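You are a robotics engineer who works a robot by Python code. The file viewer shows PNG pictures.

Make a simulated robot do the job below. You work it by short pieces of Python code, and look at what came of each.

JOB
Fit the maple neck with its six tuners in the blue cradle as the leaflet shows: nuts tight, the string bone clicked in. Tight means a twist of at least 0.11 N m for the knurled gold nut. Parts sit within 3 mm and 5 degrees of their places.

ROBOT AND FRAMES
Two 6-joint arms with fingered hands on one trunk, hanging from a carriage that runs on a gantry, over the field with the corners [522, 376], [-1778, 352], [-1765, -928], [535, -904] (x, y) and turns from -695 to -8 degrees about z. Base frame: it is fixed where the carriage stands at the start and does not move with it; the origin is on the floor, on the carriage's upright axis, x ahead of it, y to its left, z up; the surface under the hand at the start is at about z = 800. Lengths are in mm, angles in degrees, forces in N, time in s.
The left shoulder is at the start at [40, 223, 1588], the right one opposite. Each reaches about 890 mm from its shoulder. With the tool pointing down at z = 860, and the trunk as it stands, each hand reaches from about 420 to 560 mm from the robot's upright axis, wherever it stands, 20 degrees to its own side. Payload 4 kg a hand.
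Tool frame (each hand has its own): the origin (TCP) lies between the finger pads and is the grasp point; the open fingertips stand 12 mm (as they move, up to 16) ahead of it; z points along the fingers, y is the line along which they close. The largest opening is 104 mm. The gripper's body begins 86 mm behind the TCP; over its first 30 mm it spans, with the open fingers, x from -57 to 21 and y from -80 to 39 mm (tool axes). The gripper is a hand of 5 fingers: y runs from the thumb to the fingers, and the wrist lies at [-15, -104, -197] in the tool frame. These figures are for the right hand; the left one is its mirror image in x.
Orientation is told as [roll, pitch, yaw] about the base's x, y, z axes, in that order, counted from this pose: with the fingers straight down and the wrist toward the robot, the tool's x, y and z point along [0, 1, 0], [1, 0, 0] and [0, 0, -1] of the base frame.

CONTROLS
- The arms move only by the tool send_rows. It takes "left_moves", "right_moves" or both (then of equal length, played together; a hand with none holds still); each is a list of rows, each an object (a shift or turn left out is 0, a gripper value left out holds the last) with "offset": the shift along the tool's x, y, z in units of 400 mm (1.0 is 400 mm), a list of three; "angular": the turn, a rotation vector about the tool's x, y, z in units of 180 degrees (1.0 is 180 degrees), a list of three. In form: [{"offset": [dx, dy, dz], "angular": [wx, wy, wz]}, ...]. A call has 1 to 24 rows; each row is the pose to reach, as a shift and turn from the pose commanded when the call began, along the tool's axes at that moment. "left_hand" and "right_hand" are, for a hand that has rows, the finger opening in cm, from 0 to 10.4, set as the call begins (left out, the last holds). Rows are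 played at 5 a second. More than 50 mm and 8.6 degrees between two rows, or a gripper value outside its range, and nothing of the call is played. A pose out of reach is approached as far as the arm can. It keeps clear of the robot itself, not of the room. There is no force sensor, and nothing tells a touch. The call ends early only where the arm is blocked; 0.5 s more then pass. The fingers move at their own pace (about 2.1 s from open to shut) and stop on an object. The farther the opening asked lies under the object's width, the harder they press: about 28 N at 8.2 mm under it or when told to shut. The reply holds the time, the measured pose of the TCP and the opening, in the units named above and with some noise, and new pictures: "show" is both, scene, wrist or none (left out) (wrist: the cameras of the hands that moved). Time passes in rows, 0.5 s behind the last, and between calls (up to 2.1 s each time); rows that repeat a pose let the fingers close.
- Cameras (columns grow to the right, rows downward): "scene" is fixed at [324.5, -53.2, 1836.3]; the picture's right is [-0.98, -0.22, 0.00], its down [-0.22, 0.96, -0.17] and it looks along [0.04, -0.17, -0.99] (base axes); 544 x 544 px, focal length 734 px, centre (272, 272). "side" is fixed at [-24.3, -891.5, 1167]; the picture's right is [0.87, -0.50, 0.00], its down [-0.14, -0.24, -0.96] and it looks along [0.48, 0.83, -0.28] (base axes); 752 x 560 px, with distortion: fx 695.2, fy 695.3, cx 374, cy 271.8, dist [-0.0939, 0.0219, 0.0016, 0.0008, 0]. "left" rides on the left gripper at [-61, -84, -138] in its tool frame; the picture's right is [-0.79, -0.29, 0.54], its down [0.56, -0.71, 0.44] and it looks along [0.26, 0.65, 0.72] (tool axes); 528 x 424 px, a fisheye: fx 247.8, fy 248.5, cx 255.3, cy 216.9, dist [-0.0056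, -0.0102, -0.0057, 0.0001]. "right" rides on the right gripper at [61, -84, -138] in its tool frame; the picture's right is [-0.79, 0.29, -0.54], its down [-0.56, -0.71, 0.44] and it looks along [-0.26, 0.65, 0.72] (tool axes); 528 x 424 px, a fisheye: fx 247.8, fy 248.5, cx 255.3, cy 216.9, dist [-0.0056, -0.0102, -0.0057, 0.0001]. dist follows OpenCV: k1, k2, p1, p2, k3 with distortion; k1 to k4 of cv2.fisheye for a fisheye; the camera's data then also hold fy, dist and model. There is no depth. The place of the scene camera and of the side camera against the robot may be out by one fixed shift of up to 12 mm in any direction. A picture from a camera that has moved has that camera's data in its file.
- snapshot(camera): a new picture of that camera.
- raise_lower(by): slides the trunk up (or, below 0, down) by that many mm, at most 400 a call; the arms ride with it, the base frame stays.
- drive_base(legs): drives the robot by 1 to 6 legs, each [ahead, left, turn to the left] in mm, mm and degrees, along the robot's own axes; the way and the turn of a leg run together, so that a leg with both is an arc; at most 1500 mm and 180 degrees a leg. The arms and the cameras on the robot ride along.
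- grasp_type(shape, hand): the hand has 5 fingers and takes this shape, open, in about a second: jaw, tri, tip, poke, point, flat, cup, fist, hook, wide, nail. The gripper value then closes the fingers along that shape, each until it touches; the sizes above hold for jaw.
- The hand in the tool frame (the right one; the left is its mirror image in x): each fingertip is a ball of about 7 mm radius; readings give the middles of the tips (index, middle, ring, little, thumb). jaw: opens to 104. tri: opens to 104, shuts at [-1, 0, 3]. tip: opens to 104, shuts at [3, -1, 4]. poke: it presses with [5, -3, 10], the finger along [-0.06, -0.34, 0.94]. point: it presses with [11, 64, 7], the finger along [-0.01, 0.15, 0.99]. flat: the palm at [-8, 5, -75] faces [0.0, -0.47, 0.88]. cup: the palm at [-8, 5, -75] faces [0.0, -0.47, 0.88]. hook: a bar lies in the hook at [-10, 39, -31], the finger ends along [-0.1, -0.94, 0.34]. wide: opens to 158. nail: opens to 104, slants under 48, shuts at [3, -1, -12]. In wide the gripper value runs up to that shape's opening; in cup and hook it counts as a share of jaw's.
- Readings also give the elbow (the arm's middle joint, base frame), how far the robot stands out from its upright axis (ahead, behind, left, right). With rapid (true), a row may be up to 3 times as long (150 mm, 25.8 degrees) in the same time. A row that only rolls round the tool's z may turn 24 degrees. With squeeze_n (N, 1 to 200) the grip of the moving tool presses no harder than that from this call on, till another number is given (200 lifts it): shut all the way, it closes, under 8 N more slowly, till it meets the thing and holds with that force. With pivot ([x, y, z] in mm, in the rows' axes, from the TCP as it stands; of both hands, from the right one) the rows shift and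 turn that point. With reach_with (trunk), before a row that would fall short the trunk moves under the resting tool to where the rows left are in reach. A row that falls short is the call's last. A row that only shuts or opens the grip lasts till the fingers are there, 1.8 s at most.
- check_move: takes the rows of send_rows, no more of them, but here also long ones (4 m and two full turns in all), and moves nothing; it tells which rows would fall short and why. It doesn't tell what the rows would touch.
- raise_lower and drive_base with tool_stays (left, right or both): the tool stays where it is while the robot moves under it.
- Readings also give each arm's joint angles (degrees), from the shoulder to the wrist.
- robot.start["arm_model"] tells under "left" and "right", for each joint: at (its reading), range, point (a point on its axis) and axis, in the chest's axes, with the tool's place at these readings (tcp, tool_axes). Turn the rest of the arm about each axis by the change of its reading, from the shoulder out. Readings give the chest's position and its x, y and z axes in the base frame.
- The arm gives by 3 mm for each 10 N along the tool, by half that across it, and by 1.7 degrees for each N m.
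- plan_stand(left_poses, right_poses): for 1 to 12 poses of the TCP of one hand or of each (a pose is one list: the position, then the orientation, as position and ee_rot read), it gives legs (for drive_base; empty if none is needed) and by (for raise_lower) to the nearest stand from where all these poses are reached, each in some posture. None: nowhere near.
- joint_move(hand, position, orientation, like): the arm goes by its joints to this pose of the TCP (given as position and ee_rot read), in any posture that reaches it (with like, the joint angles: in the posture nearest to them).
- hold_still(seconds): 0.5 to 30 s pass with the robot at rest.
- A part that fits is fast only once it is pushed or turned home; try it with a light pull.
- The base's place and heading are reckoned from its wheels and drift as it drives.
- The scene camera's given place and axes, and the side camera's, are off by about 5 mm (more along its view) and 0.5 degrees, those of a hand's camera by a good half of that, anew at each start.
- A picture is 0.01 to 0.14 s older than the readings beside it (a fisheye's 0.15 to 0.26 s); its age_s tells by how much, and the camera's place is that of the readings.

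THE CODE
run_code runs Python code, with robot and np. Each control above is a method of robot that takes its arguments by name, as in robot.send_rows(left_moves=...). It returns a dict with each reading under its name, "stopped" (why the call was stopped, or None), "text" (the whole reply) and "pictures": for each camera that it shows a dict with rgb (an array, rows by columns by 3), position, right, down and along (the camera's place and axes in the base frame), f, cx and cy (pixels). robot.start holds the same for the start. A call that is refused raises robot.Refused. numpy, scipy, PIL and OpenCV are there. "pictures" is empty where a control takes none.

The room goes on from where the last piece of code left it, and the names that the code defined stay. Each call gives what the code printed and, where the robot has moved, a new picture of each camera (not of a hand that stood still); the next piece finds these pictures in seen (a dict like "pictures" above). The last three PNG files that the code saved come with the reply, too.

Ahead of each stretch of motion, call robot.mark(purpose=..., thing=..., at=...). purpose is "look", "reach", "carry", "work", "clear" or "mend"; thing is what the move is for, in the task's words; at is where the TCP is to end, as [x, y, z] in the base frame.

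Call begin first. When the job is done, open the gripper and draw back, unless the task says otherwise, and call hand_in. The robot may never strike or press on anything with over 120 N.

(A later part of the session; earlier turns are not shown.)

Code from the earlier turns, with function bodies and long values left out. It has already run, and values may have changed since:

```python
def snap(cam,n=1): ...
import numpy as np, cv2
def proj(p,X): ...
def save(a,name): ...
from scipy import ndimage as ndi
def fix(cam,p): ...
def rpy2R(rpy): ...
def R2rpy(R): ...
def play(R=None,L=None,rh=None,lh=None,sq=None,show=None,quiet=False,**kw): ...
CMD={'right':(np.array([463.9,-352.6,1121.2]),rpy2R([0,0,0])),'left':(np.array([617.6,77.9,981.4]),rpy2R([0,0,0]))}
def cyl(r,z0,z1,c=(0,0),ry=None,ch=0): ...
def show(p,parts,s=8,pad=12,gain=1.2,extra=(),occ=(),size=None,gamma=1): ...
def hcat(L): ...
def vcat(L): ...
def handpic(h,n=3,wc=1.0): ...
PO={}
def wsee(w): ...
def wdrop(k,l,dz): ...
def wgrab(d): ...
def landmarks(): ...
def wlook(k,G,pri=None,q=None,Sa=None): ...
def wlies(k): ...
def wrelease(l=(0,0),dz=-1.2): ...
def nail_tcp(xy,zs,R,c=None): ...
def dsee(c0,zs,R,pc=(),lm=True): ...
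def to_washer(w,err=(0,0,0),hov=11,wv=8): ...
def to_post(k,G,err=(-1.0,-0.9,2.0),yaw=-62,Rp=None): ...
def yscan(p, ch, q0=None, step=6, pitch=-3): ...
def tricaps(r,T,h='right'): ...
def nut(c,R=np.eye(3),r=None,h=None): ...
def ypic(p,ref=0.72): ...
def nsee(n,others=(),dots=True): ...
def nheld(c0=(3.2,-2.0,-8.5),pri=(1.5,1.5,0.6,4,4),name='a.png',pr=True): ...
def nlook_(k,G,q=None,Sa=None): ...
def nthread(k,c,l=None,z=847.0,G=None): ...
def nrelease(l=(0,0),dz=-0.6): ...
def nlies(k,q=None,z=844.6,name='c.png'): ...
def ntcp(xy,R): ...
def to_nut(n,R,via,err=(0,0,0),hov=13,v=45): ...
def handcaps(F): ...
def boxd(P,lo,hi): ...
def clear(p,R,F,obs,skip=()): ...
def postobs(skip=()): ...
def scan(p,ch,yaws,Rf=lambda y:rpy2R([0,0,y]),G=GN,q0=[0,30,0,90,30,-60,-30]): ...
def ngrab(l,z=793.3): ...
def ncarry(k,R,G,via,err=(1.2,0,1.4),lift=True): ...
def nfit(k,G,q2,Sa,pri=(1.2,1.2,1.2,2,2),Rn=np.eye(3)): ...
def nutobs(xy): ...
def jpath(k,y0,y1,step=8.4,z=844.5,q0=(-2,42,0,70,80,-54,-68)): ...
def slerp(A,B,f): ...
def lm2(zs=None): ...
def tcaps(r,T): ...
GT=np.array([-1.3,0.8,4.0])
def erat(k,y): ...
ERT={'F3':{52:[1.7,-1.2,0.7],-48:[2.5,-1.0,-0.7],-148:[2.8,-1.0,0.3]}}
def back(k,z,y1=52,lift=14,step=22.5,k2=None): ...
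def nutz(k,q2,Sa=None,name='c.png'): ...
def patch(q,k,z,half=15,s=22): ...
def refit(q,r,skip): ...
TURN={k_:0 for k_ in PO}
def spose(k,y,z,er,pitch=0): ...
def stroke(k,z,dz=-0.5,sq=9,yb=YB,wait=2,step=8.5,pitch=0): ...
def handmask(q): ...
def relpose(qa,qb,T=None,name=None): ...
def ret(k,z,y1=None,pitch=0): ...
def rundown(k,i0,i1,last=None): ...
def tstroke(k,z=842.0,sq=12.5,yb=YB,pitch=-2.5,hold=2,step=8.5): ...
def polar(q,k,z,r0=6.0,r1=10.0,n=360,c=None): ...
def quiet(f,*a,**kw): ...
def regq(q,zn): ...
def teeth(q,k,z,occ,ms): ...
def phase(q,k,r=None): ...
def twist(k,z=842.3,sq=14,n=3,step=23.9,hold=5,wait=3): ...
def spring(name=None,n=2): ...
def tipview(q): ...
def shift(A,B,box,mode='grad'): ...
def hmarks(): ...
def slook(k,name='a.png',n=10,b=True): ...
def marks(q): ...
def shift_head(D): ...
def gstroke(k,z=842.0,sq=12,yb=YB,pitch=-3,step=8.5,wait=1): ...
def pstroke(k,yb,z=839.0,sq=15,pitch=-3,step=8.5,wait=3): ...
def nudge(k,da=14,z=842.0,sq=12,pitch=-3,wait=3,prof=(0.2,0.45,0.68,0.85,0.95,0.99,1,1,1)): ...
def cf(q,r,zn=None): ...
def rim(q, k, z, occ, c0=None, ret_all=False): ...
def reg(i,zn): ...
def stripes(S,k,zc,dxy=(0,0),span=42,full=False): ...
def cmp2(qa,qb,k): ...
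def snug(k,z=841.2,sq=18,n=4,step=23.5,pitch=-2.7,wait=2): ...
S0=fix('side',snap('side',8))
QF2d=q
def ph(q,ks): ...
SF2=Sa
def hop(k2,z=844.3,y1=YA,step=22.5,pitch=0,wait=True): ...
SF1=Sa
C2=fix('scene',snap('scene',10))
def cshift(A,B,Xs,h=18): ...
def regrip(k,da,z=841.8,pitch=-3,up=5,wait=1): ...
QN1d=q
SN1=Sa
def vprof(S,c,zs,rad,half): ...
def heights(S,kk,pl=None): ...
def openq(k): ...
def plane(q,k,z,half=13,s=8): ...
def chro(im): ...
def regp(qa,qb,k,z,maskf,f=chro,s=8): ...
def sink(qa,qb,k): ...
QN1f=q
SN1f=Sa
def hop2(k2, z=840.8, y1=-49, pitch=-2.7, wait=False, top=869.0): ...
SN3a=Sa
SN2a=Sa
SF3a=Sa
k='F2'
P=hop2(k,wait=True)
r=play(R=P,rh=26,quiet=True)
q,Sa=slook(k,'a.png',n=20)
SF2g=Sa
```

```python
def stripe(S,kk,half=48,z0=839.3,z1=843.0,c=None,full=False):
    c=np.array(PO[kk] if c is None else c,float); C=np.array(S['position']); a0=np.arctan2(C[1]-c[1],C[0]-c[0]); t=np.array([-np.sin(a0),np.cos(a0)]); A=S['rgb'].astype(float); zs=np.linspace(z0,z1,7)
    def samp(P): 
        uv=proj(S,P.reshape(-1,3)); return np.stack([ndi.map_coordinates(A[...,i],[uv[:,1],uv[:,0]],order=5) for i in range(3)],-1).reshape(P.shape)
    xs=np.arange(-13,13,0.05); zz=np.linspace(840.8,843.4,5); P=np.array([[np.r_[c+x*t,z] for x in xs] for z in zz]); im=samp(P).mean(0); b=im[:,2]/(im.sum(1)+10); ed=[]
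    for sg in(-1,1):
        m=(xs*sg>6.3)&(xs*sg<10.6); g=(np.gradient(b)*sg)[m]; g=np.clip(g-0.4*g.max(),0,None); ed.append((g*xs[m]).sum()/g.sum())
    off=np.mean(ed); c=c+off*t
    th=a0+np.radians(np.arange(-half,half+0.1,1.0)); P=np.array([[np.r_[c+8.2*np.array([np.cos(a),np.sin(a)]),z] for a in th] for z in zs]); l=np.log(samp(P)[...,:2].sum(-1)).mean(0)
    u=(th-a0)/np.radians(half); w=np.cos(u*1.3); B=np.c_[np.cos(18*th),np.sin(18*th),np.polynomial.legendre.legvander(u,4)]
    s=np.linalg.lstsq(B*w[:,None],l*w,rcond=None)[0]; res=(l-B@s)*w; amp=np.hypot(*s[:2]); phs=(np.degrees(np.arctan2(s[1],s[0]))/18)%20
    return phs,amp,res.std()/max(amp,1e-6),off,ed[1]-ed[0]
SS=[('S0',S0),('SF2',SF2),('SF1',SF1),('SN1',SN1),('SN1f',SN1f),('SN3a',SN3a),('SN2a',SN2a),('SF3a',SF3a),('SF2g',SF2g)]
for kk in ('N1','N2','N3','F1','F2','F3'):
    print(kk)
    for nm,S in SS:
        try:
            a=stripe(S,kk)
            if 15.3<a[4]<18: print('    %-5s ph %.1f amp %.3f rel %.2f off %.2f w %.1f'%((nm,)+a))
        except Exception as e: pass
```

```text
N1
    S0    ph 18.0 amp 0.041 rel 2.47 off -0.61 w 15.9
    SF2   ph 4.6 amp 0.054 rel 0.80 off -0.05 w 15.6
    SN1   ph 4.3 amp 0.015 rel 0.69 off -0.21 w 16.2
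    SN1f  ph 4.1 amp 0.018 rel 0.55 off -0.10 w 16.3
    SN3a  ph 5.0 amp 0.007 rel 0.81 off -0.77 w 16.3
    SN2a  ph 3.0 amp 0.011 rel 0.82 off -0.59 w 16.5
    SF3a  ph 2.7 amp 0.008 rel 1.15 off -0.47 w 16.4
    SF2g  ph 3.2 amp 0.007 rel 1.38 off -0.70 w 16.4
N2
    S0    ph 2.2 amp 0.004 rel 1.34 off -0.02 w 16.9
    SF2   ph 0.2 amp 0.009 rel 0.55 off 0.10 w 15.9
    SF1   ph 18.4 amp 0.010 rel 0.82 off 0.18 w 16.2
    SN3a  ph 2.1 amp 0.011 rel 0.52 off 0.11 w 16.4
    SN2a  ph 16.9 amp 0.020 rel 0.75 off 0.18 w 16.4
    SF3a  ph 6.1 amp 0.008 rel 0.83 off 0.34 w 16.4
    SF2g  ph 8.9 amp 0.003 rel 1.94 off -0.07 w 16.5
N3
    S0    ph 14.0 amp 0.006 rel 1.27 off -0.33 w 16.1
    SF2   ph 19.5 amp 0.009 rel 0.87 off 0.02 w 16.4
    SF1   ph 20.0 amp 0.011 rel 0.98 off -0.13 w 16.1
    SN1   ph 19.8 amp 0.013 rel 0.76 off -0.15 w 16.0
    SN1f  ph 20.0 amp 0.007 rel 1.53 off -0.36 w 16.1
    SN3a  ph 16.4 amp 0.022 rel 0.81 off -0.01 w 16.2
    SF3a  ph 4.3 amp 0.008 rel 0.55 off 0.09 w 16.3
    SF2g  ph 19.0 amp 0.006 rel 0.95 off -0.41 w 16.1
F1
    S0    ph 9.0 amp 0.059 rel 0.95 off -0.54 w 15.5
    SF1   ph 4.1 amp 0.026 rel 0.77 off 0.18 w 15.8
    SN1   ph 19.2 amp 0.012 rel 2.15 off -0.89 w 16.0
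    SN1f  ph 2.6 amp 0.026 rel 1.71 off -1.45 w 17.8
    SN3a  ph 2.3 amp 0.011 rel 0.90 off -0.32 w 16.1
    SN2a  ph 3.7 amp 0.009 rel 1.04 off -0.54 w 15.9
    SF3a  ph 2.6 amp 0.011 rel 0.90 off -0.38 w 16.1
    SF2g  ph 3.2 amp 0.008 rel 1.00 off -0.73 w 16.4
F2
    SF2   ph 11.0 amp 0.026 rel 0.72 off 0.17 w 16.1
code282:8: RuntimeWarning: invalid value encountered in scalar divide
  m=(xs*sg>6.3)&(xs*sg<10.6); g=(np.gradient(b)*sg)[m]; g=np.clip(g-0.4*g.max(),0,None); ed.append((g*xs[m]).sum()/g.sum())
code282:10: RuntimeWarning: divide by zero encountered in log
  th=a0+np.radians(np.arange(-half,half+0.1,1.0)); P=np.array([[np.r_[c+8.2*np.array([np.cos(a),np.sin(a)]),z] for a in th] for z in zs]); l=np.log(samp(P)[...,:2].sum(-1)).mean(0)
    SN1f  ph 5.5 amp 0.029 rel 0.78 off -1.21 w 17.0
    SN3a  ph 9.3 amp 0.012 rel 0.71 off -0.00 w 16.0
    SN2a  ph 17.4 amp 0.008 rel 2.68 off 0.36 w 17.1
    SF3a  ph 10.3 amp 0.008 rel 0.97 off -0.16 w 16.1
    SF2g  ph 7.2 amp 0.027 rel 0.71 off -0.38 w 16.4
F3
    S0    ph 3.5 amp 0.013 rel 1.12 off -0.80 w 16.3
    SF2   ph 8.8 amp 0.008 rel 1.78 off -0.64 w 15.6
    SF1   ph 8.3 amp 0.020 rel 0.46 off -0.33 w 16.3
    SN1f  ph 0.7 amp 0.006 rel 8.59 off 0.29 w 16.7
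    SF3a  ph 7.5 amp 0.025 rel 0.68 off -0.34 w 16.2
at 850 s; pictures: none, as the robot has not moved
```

```python
robot.mark(purpose='work',thing='knurled gold nut',at=[*PO[k],845.0])
GT[:]=[0.0,0.8,4.0]
ERT['F2']={52:[2.2,-2.3,0.8],-48:[3.2,-2.0,1.3],-148:[3.0,-1.8,1.4]}
r=snug(k,z=840.8,sq=15,n=6,step=16.25)
k='F1'; ERT['F1']={52:[2.2,-2.3,0.8],-48:[2.8,-2.0,1.2],-148:[2.8,-1.8,1.3]}
P=hop2(k,wait=True); r=play(R=P,rh=26,quiet=True); print(r['stopped'],r['right_ee_rot'],np.array(r['right_position'])-CMD['right'][0])
q,Sa=slook(k,'a.png',n=20); QF1g=q; SF1g=Sa; ph(q,['N2','N3','F2','F3'])
for kk in ('N1','N2','N3','F1'): print(kk,heights(Sa,kk),np.round(stripe(Sa,kk),2))
print('F1 at 1166',heights(SF1,'F1'),np.round(stripe(SF1,'F1'),2))
```

```text
snug F2 to -147.5 None w 0.0 [[6.0, 5.6, 4.0], [-10.1, -5.1, -0.5], [-0.7, -5.3, 2.7]] meas-cmd [ 2.6 -0.5  6.6] [0.4, -3.0, -147.6] 852.3
None [-0.1, -2.8, -48.9] [ 1.49 -1.86  3.84]
camfit [ 0.81 -1.6  -0.32 -0.44  0.05 -0.11] [0.05 0.05 0.1  0.08 0.06 0.03] 0.79 tcp-cmd [ 1.99 -3.    1.85]
 yaw -49 nut in tool [1.3  0.52 4.44] tips [[6.6, 20.4, 4.2], [-10.1, 20.3, 4.3], [0.3, -21.3, 2.7]] r [20.5 22.8 21.9] z [842.3 842.3 841.6]
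   N2 phase 9.1 amp 0.15 sd 0.6 [ 0.52 -0.  ]
   N3 phase 6.5 amp 0.10 sd 1.7 [0.25 0.07]
   F2 phase 3.4 amp 0.12 sd 1.1 [ 0.28 -0.28]
   F3 phase 18.5 amp 0.16 sd 0.8 [-0.25 -0.18]
N1 [836.99 837.94 845.26 854.34] [ 2.6   0.01  1.28 -0.64 16.33]
N2 [837.64 837.69 844.97 854.97] [19.87  0.    2.35 -0.02 16.48]
N3 [837.22 837.46 844.71 854.09] [ 1.24  0.01  0.91 -0.5  16.21]
F1 [837.77 837.87 845.46 854.54] [19.04  0.02  0.94 -0.75 15.82]
F1 at 1166 [837.71 837.87 845.35 854.38] [ 4.07  0.03  0.77  0.18 15.81]
at 856 s; pictures: scene, right, side, a.png
```

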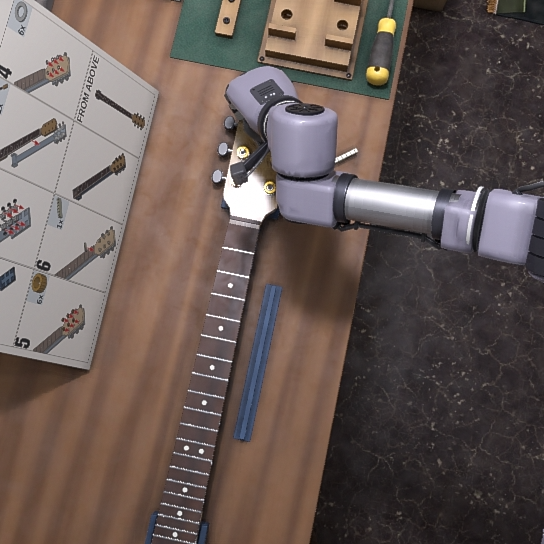

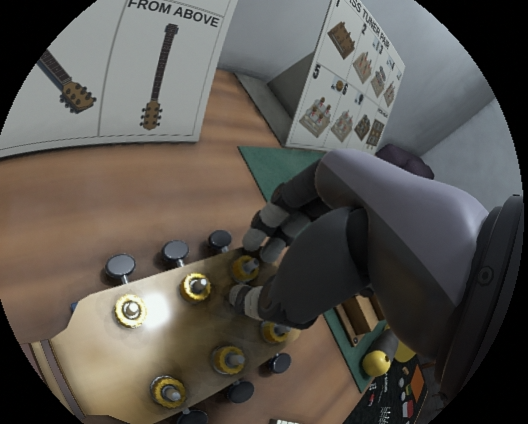

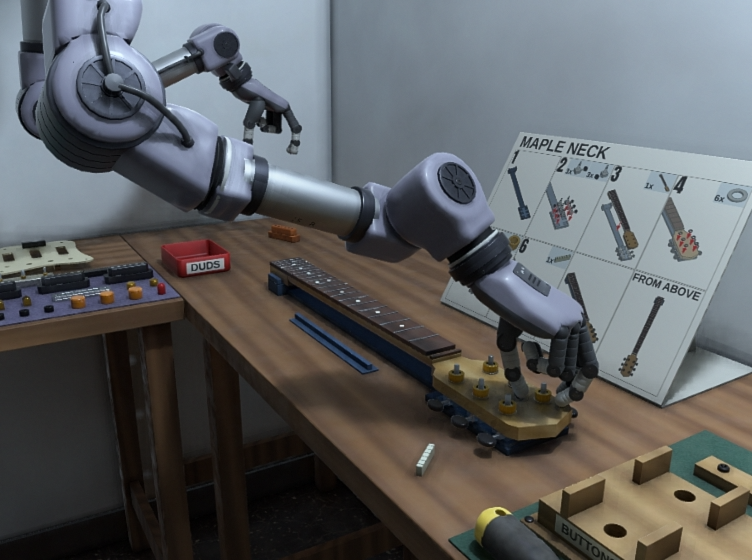

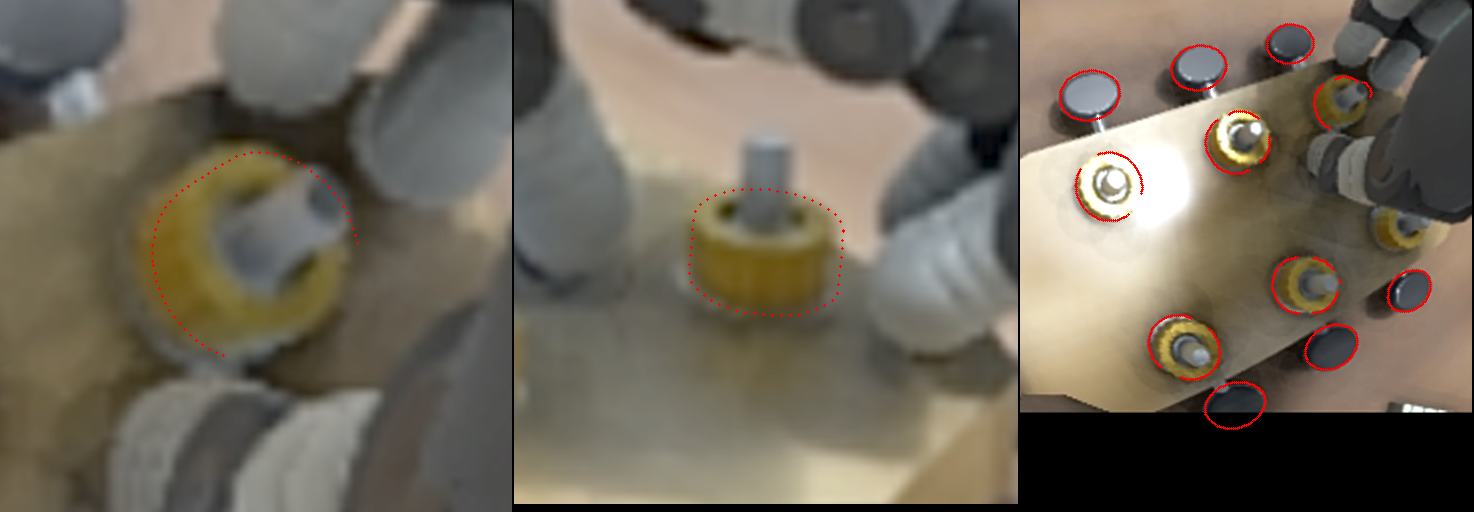

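```python
robot.mark(purpose='work',thing='knurled gold nut',at=[*PO[k],845.0])
GT[:]=[-0.4,0.8,4.0]
ERT['F1']={52:[2.2,-2.3,0.8],-48:[2.3,-2.5,1.4],-148:[2.8,-1.8,1.3]}
r=nudge(k,da=14,z=840.9,sq=11,pitch=-2.7,wait=2,prof=(0.4,0.9,1))
p0,R=CMD['right']; r=play(R=[(p0,R)]*2,rh=26,quiet=True)
q,Sa=slook(k,'a.png',n=24); QF1h=q; SF1h=Sa
for S in (SF1g,SF1h): print(heights(S,'F1'),np.round(stripe(S,'F1'),3))
save(hcat([show(S,[cyl(3,853.8,853.9,PO['F1'])],s=18,size=36,gamma=0.6) for S in (SF1g,SF1h)]),'b.png')
```

```text
nudge F1 to -63.0 None w 0.0 [[6.2, 10.0, 4.7], [-10.3, 2.5, 2.7], [0.6, -9.6, 2.4]] meas-cmd [ 1.8 -2.   4.2] [-0.1, -2.6, -63.2]
camfit [ 0.32 -0.61 -0.1  -0.18  0.06 -0.36] [0.05 0.06 0.12 0.09 0.07 0.04] 0.78 tcp-cmd [ 1.88 -1.85  2.08]
 yaw -63 nut in tool [-0.18  1.48  4.63] tips [[7.0, 20.1, 4.0], [-9.7, 20.0, 4.0], [-0.1, -22.5, 2.7]] r [19.9 20.8 24. ] z [842.5 842.6 841.7]
[837.77 837.87 845.46 854.54] [19.04  0.02  0.94 -0.75 15.82]
[838.08 838.24 845.59 854.61] [ 9.98  0.02  1.63 -0.65 15.86]
at 860 s; pictures: scene, right, side, a.png, b.png
```

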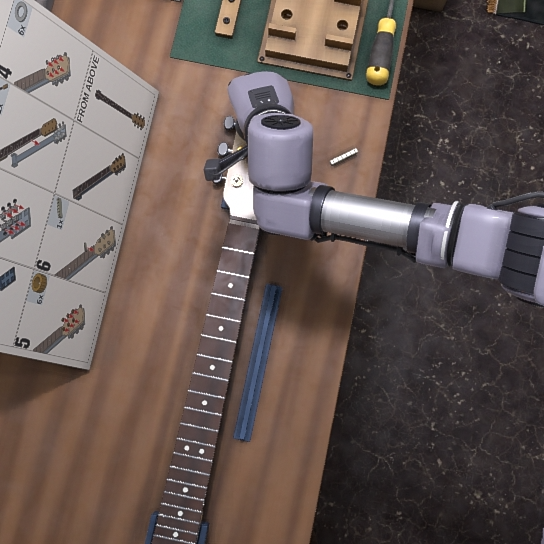

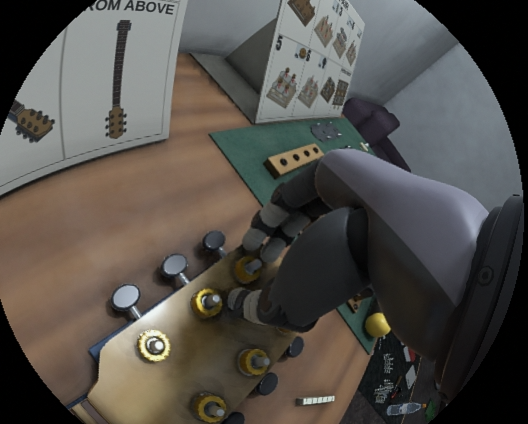

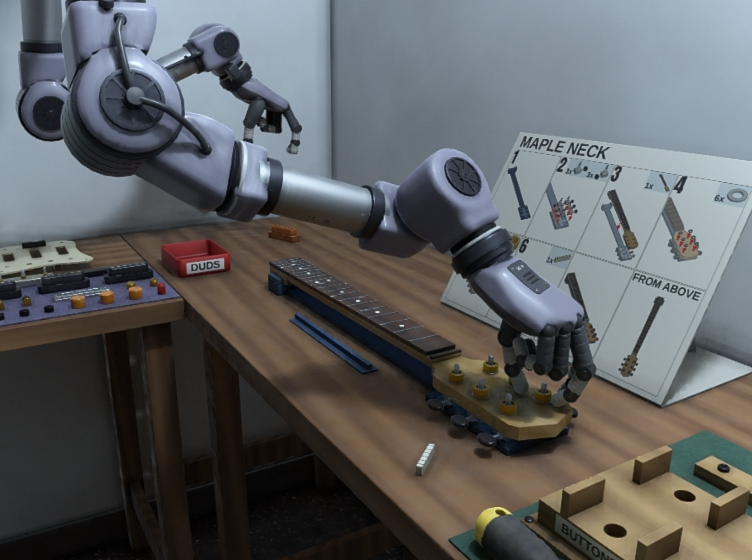

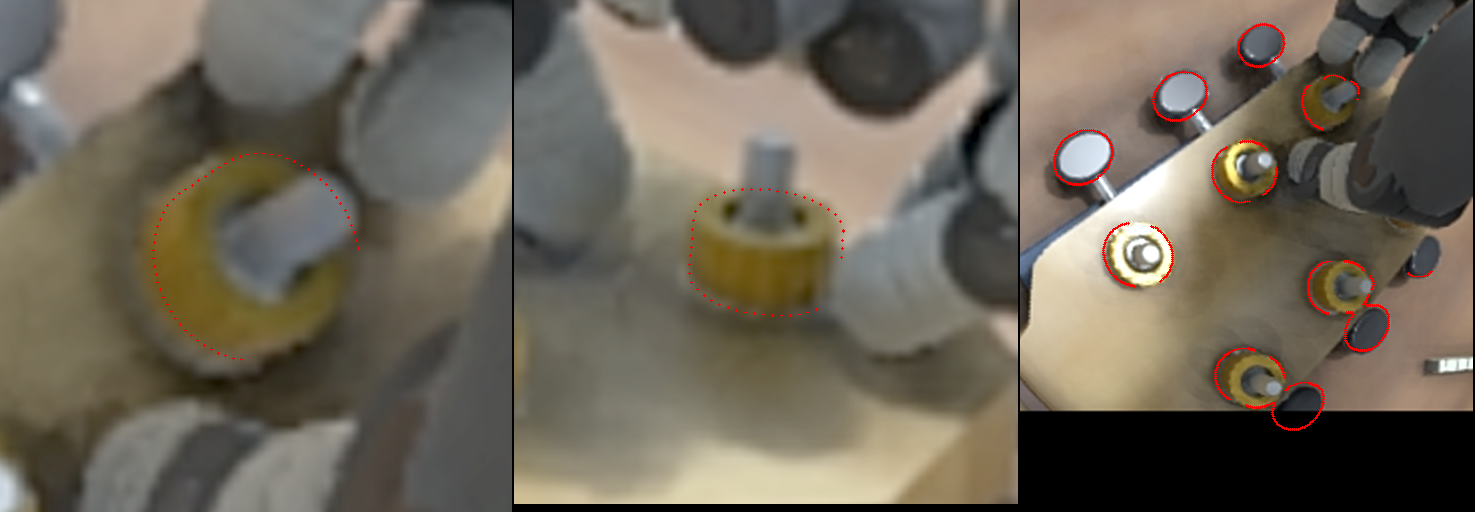

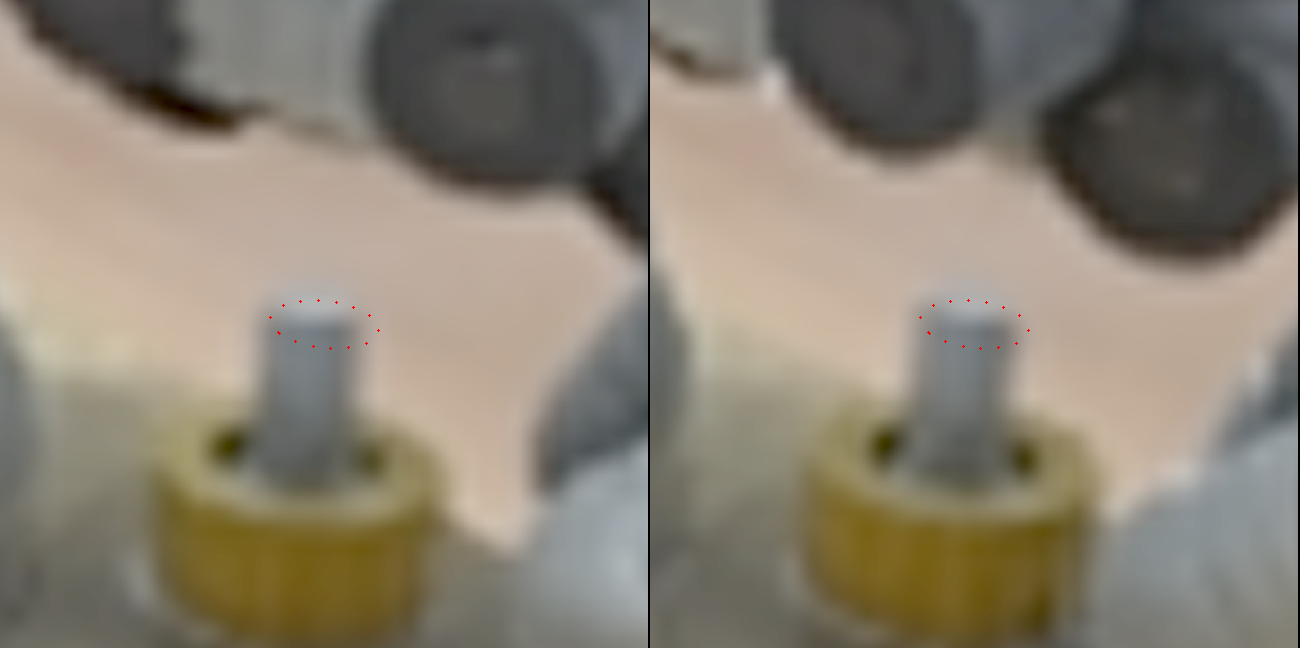

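```python
def unwrap(S,kk,off=0,half=70,z0=836,z1=847,s=8,zs=30):
    c=np.array(PO[kk],float); C=np.array(S['position']); a0=np.arctan2(C[1]-c[1],C[0]-c[0]); t=np.array([-np.sin(a0),np.cos(a0)]); c=c+off*t; A=S['rgb'].astype(float)
    th=a0+np.radians(np.arange(-half*s,half*s)/s); z=z1-np.arange(int((z1-z0)*zs))/zs; TH,Z=np.meshgrid(th,z)
    uv=proj(S,np.c_[c[0]+8.2*np.cos(TH.ravel()),c[1]+8.2*np.sin(TH.ravel()),Z.ravel()])
    im=np.stack([ndi.map_coordinates(A[...,i],[uv[:,1],uv[:,0]],order=5) for i in range(3)],-1).reshape(TH.shape+(3,))
    l=np.log(np.clip(im[...,:2].sum(-1),5,None)); hp=l-ndi.gaussian_filter1d(l,9*s,axis=1); g=np.clip(128+hp*1500,0,255).astype(np.uint8); g=np.ascontiguousarray(np.stack([g]*3,-1))
    for a in range(-360,361,20):
        x=int((a-np.degrees(a0)+half)*s)
        if 0<=x<g.shape[1]: cv2.line(g,(x,0),(x,12),(255,0,0),2); cv2.line(g,(x,g.shape[0]-12),(x,g.shape[0]),(255,0,0),2)
    return g
save(vcat([unwrap(S,'F1',off=o,z0=838,z1=845,zs=28) for S,o in ((SF1,0.18),(SF1g,-0.75),(SF1h,-0.65),(SF2g,-0.73),(SN2a,-0.54))]),'a.png')
for S in (SF1,SF1g,SF1h): print([np.round(stripe(S,'F1',half=h)[:3],3) for h in (30,36,42)])
```

```text
[array([4.05, 0.04, 0.12]), array([4.09, 0.04, 0.37]), array([4.04, 0.03, 0.53])]
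[array([18.53,  0.03,  0.31]), array([18.44,  0.03,  0.58]), array([18.96,  0.02,  0.81])]
[array([8.93, 0.04, 0.43]), array([8.85, 0.03, 0.88]), array([9.64, 0.02, 1.25])]
at 860 s; pictures: a.png
```

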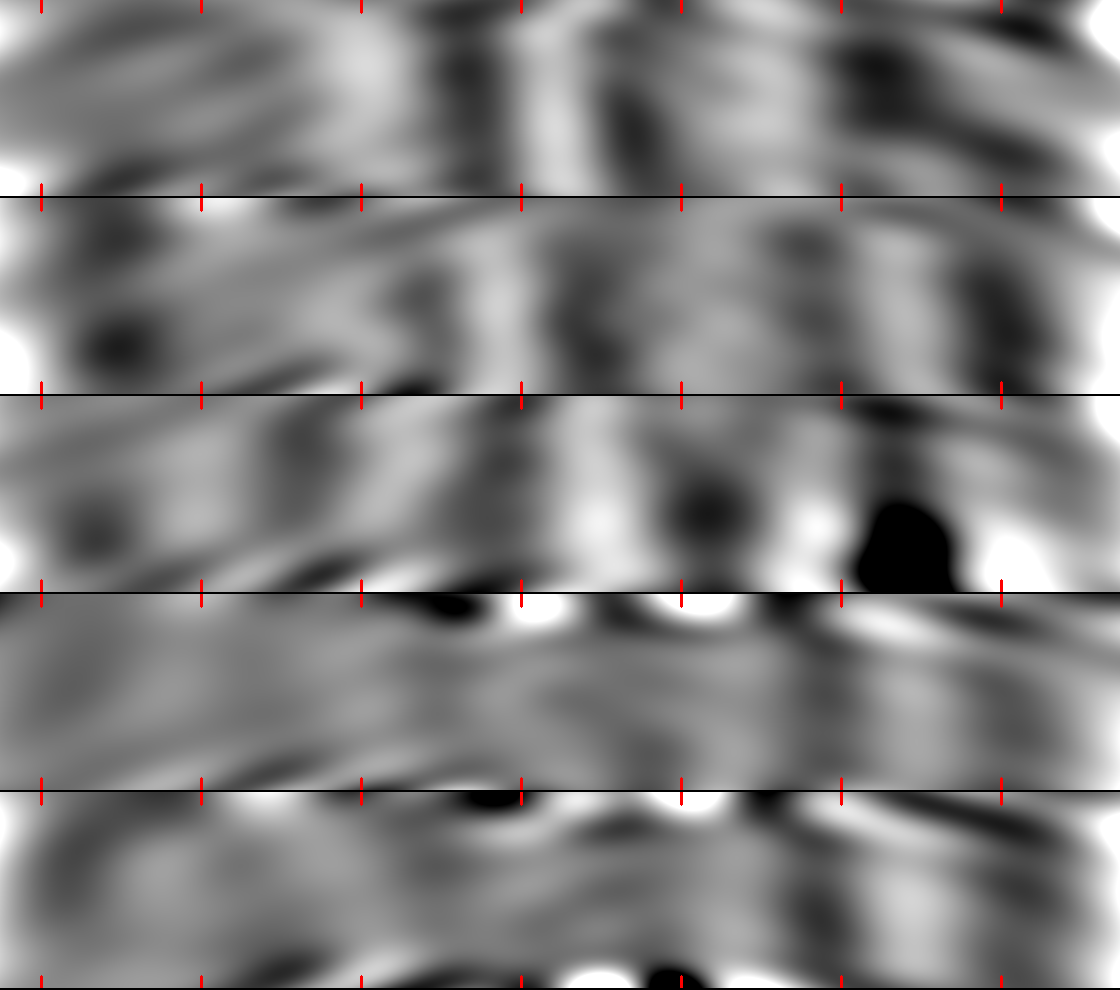

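```python
def hop3(k2,z=840.9,y1=-49,pitch=-2.7,wait=False,top=869.0):
    p0,R=CMD['right']; _,pit,y0=R2rpy(R); pe,Re=spose(k2,y1,z,erat(k2,y1),pitch)
    robot.mark(purpose='reach',thing='knurled gold nut',at=(pe+erat(k2,y1)).tolist())
    n=max(int(np.ceil(abs(y1-y0)/8.4)),8); P=[(p0,R)]*int(wait); sm=lambda t:t*t*(3-2*t)
    for i in range(1,n+1):
        f=i/n; g=sm(np.clip((i-1.9)/(n-4.3),0,1)); up=min(1,np.sin(min(i/2.4,1)*np.pi/2),np.sin(min((n-i)/3.0,1)*np.pi/2)+0.01)
        p=p0+(pe-p0)*g; p[2]=p[2]+(top-p[2])*up; P.append((p,rpy2R([0,pit+(pitch-pit)*f,y0+(y1-y0)*f*0.996])))
    return P+[(pe,Re)]
k='N1'; ERT['N1']={52:[1.0,-2.6,1.3],-48:[2.3,-2.5,1.6],-148:[2.4,-2.8,2.2]}
P=hop3(k,y1=-52); print([p.round(0).tolist() for p,_ in P])
r=play(R=P,rh=26,quiet=True); print(r['stopped'],r['right_ee_rot'],np.array(r['right_position'])-CMD['right'][0])
q,Sa=slook(k,'a.png',n=24); QN1g=q; SN1g=Sa; ph(q,['F1','F2','F3','N2','N3']); print('before'); ph(QN1f,['F1','F2','F3','N2','N3'])
for S in (SN1,SN1f,SN1g): print(heights(S,'N1'),np.round(stripe(S,'N1'),3))
save(hcat([patch(x,'F1',845,half=12,s=18) for x in (QN1d,QN1f,q)]),'b.png')
```

```text
[[444.0, -415.0, 859.0], [444.0, -415.0, 868.0], [434.0, -415.0, 869.0], [415.0, -415.0, 869.0], [399.0, -415.0, 869.0], [396.0, -415.0, 866.0], [396.0, -415.0, 856.0], [396.0, -415.0, 843.0], [396.0, -415.0, 843.0]]
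None [0.4, -2.7, -52.3] [ 3.28 -1.15  2.47]
camfit [ 1.5   0.2   1.58 -0.12  0.3  -0.44] [0.07 0.06 0.13 0.08 0.07 0.04] 0.78 tcp-cmd [ 3.63 -1.    3.29]
 yaw -53 nut in tool [-2.35  1.13  5.58] tips [[7.0, 20.1, 4.0], [-9.7, 20.0, 4.0], [-1.1, -21.3, 3.6]] r [21.1 20.2 22.5] z [843.4 843.5 841.9]
   F1 phase 10.5 amp 0.11 sd 1.1 [0.69 1.22]
   F2 phase 3.4 amp 0.11 sd 0.7 [ 0.2  -0.22]
   F3 phase 19.5 amp 0.23 sd 0.4 [-0.4   0.33]
   N2 phase 9.8 amp 0.17 sd 0.8 [-0.72 -0.16]
   N3 phase 4.1 amp 0.17 sd 0.8 [-0.37  0.56]
before
   F1 phase 0.8 amp 0.10 sd 1.1 [0.23 1.15]
   F2 phase 9.4 amp 0.12 sd 0.6 [-0.45 -0.64]
   F3 phase 8.7 amp 0.21 sd 0.4 [-0.21  0.35]
   N2 phase 0.9 amp 0.16 sd 0.5 [-0.34 -0.17]
   N3 phase 19.4 amp 0.10 sd 1.7 [ 0.01 -0.06]
[837.67 838.07 845.63 854.61] [ 4.33  0.01  0.69 -0.21 16.16]
[837.52 837.68 845.2  855.16] [ 4.1   0.02  0.55 -0.1  16.27]
[837.71 837.83 845.26 854.63] [ 0.41  0.02  0.51 -0.46 15.93]
at 862 s; pictures: scene, right, side, a.png, b.png
```

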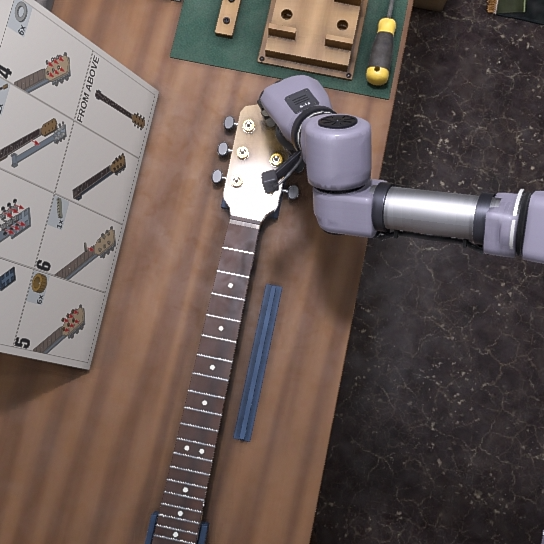

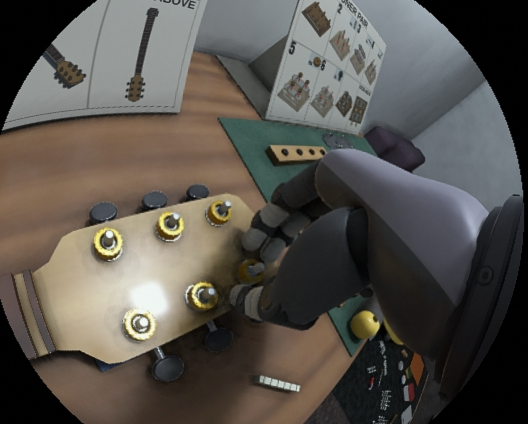

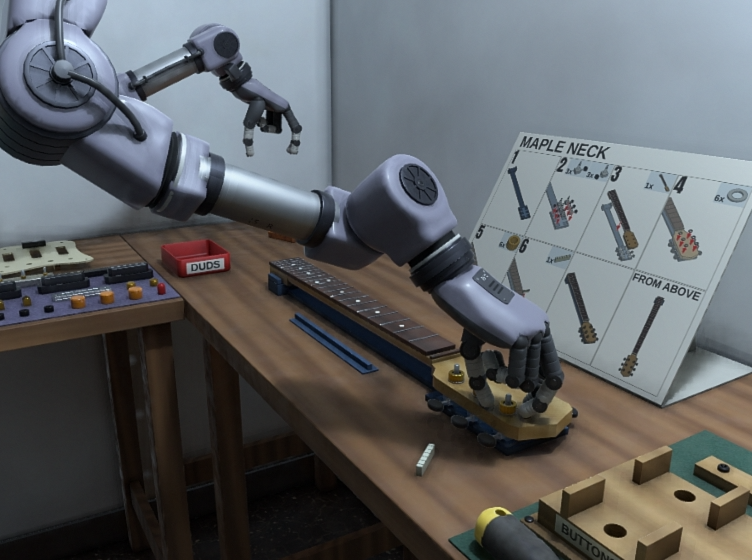

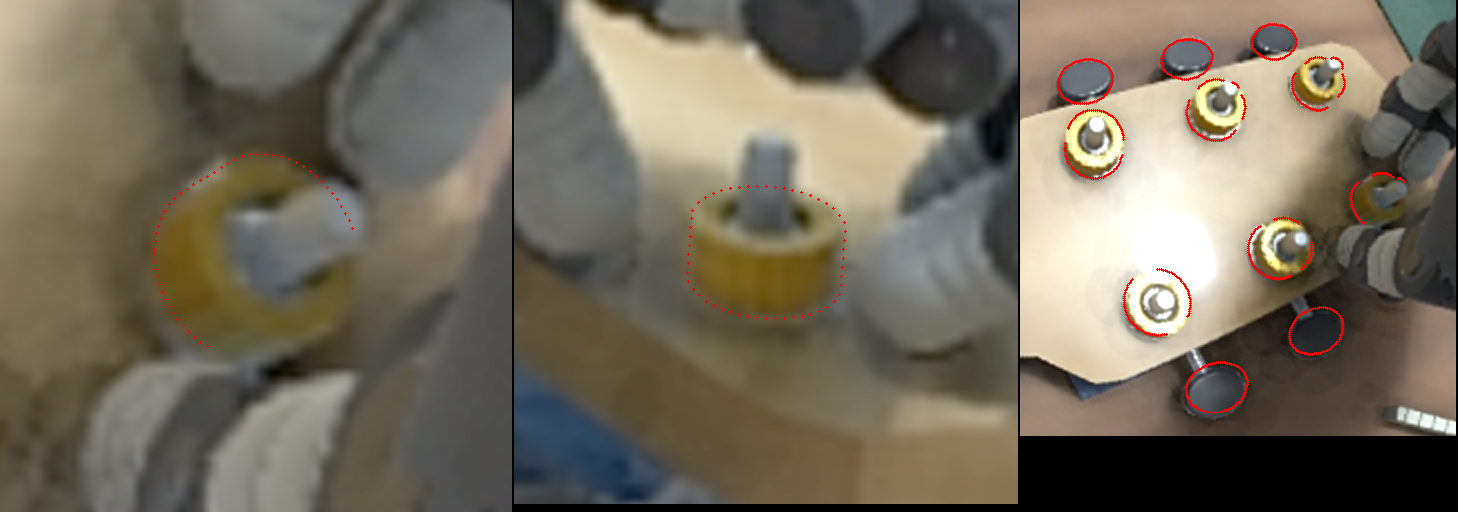

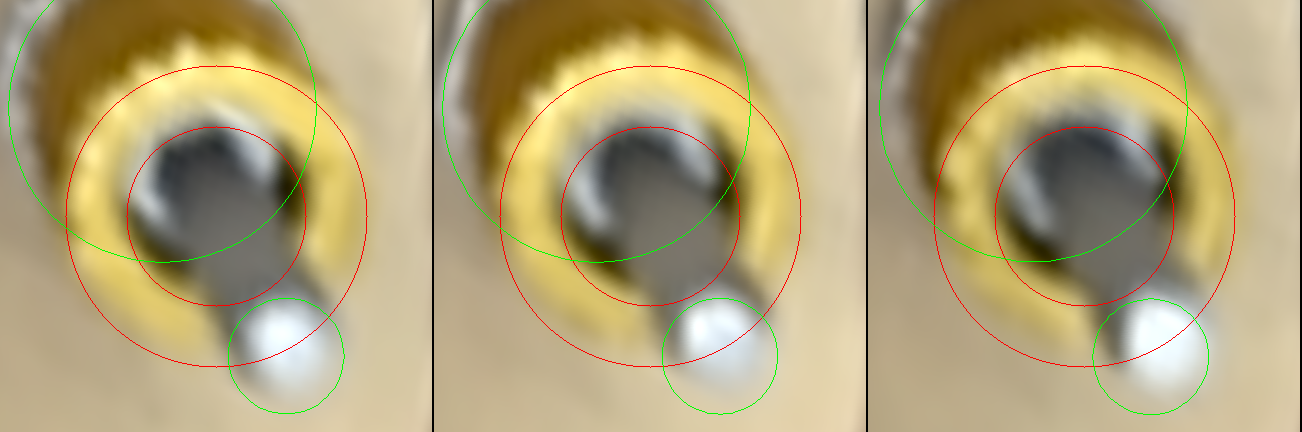

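```python
def hshift(A,B,show_=False):
    o=[]
    for X,w,h in (([410,-452,828.],16,9),([440,-452,828.],14,9),([383,-345,828.],12,9),([422,-270,845.],14,8),([422,-200,846.],22,8)):
        u=proj(A,np.array([X]))[0].astype(int); d,c=shift(A,B,(u[0]-w,u[1]-h,u[0]+w,u[1]+h)); o.append((d.tolist(),float(c)))
    print(o)
def nshift(A,B,kk):
    u=proj(A,np.array([np.r_[PO[kk],843.0]]))[0]; v=proj(A,np.array([np.r_[PO[kk],853.0]]))[0]; u=np.round(u).astype(int); v=np.round(v).astype(int)
    print('  ',kk,'nut',shift(A,B,(u[0]-7,u[1]-2,u[0]+8,u[1]+6)),'post',shift(A,B,(v[0]-6,v[1]-5,v[0]+7,v[1]+4)))
print('SN1->SN1f'); hshift(SN1,SN1f); nshift(SN1,SN1f,'N1'); nshift(SN1,SN1f,'N3')
print('SN1f->SN1g'); hshift(SN1f,SN1g); nshift(SN1f,SN1g,'N1'); nshift(SN1f,SN1g,'N3')
print('SF1->SF1g'); hshift(SF1,SF1g); [nshift(SF1,SF1g,kk) for kk in ('F1','N2','N3','F3')]
print('SF2->SF2g'); hshift(SF2,SF2g); [nshift(SF2,SF2g,kk) for kk in ('F2','N2','N3')]
C3=fix('scene',snap('scene',10)); a=cshift(C2,C3,([422,-275,846.],[422,-150,846.],[422,0,846.],[422,120,846.]))
def crop(S,X,w=60,h=40,s=8):
    u=proj(S,np.array([X]))[0].astype(int); a=S['rgb'][u[1]-h:u[1]+h,u[0]-w:u[0]+w].astype(float); a=np.clip((a/170)**0.7*255,0,255).astype(np.uint8); return cv2.resize(a,None,fx=s,fy=s,interpolation=cv2.INTER_CUBIC)
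save(crop(SF3a,[425,-400,838],w=70,h=45,s=10),'a.png')
```

```text
SN1->SN1f
[([-0.01, -0.21], 0.9700000286102295), ([-0.18, -0.21], 0.9599999785423279), ([-0.21, -0.07], 0.9800000190734863), ([-0.44, -0.0], 0.9900000095367432), ([-0.17, -0.08], 0.9700000286102295)]
   N1 nut (array([-0.04,  0.39]), np.float32(0.96)) post (array([-0.2 , -0.02]), np.float32(0.94))
   N3 nut (array([-0.23, -0.07]), np.float32(0.96)) post (array([-0.13, -0.07]), np.float32(0.97))
SN1f->SN1g
[([-0.19, -0.06], 0.9700000286102295), ([0.29, -0.24], 0.9200000166893005), ([-0.06, 0.03], 0.9700000286102295), ([0.09, 0.03], 0.9900000095367432), ([-0.49, 0.13], 0.9599999785423279)]
   N1 nut (array([-0.05, -0.19]), np.float32(0.94)) post (array([-0.14, -0.05]), np.float32(0.97))
   N3 nut (array([0.22, 0.04]), np.float32(0.93)) post (array([-0.06,  0.06]), np.float32(0.95))
SF1->SF1g
[([-2.12, 0.01], 0.9700000286102295), ([-0.14, -0.27], 0.9100000262260437), ([-0.53, -0.11], 0.9100000262260437), ([-0.6, 0.0], 0.9900000095367432), ([-0.66, 0.01], 0.9700000286102295)]
   F1 nut (array([-0.96, -0.26]), np.float32(0.92)) post (array([-0.88, -0.33]), np.float32(0.98))
   N2 nut (array([-0.43, -0.13]), np.float32(0.94)) post (array([-0.12, -0.31]), np.float32(0.63))
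   N3 nut (array([-0.32, -0.04]), np.float32(0.96)) post (array([-0.36, -0.08]), np.float32(0.99))
   F3 nut (array([-0.15,  0.11]), np.float32(0.93)) post (array([-0.25, -0.09]), np.float32(0.97))
SF2->SF2g
[([0.22, 0.03], 1.0), ([-0.24, -0.11], 0.949999988079071), ([-0.46, 0.19], 0.8799999952316284), ([-0.2, 0.05], 0.9900000095367432), ([-0.56, 0.09], 0.9700000286102295)]
   F2 nut (array([-0.69,  0.31]), np.float32(0.95)) post (array([-0.47,  0.08]), np.float32(0.97))
   N2 nut (array([-0.48,  0.04]), np.float32(0.95)) post (array([-0.43,  0.07]), np.float32(0.92))
   N3 nut (array([-0.34,  0.08]), np.float32(0.95)) post (array([-0.45,  0.29]), np.float32(0.94))
[422, -275, 846.0] [0.12 0.25] 0.92 [-0.23  0.29]
[422, -150, 846.0] [0.54 0.4 ] 0.94 [-0.84  0.37]
[422, 0, 846.0] [0.77 0.46] 0.9 [-1.16  0.38]
[422, 120, 846.0] [1.45 0.64] 0.86 [-2.12  0.41]
at 862 s; pictures: a.png
```

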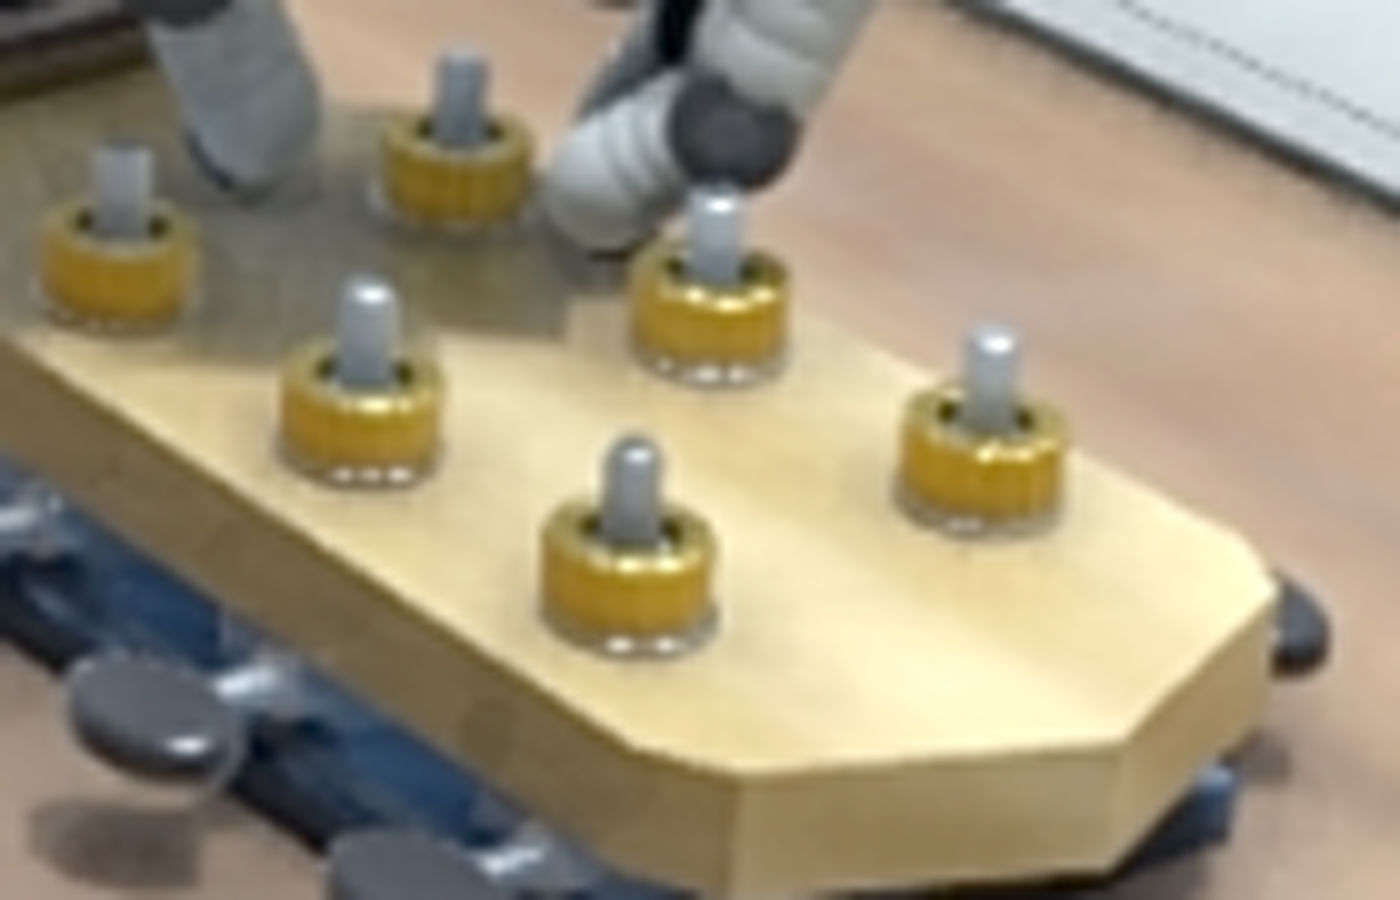

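```python
robot.mark(purpose='work',thing='knurled gold nut',at=[*PO[k],845.0])
GT[:]=[-1.0,0.8,4.0]
ERT['N1']={52:[1.0,-2.6,1.3],-48:[2.8,-1.8,1.9],-148:[2.6,-2.6,2.2]}
def quick(k,das,z=840.9,sq=11,pitch=-2.7,wait=2):
    p0,R=CMD['right']; ya=R2rpy(R)[2]; P=[spose(k,ya,z,erat(k,ya),pitch)]*wait+[spose(k,ya-d,z,erat(k,ya-d),pitch) for d in das]
    r=play(R=P,rh=0,sq=sq,quiet=True,rapid=True); TURN[k]+=das[-1]; F=np.array(r['right_fingertips'])
    print('quick',k,'to %.1f'%(ya-das[-1]),r['stopped'],'w',r['right_gripper_width'],F[[0,1,4]].tolist(),'meas-cmd',(np.array(r['right_position'])-CMD['right'][0]).round(1),r['right_ee_rot'],r['clock']); return r
def avgread(n=12):
    F=[];E=[];Pp=[]
    for i in range(n):
        r=robot.snapshot(camera='scene')
        if 'right_fingertips' not in r: return None
        F.append(r['right_fingertips']); E.append(r['right_ee_rot']); Pp.append(r['right_position'])
    return np.mean(F,0)[[0,1,4]].round(2),np.std(F,0)[[0,1,4]].mean().round(2),np.mean(E,0).round(3),np.std(E,0).round(3),(np.mean(Pp,0)-CMD['right'][0]).round(2)
r=quick(k,[12.7,25.4,38])
print(avgread()); Sq=fix('side',snap('side',10)); Qq=handpic('right',6)
r=regrip(k,38,z=840.9,pitch=-2.7,up=3)
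q,Sa=slook(k,'a.png',n=24); QN1h=q; SN1h=Sa
for S in (SN1g,SN1h): print(heights(S,'N1'),[np.round(stripe(S,'N1',half=h)[:3],3) for h in (30,40,48)])
nshift(SN1g,SN1h,'N1')
save(vcat([unwrap(S,'N1',off=stripe(S,'N1')[3],z0=838,z1=845,zs=28) for S in (SN1,SN1f,SN1g,SN1h)]),'b.png')
```

```text
quick N1 to -90.0 None w 0.1 [[5.6, 6.5, 4.8], [-10.3, 2.3, 3.7], [-1.2, -6.1, 1.0]] meas-cmd [ 2.6 -3.4  8.9] [0.1, -3.2, -90.0] 864.3
None
camfit [-0.12 -0.78  0.72  0.07  0.13 -0.51] [0.05 0.06 0.13 0.08 0.07 0.04] 0.77 tcp-cmd [ 2.03 -1.68  2.94]
 yaw -52 nut in tool [-0.46  1.36  4.95] tips [[6.6, 20.5, 3.6], [-9.8, 20.6, 3.7], [-0.4, -20.6, 2.5]] r [20.3 21.3 22. ] z [843.2 843.1 842.5]
[837.71 837.83 845.26 854.63] [array([0.68, 0.04, 0.14]), array([0.54, 0.03, 0.39]), array([0.41, 0.02, 0.51])]
[837.67 837.82 845.23 854.69] [array([18.34,  0.03,  0.16]), array([17.57,  0.02,  0.75]), array([17.17,  0.02,  0.99])]
   N1 nut (array([0.01, 0.12]), np.float32(0.97)) post (array([0.2 , 0.01]), np.float32(0.99))
at 867 s; pictures: scene, side, a.png, b.png
```

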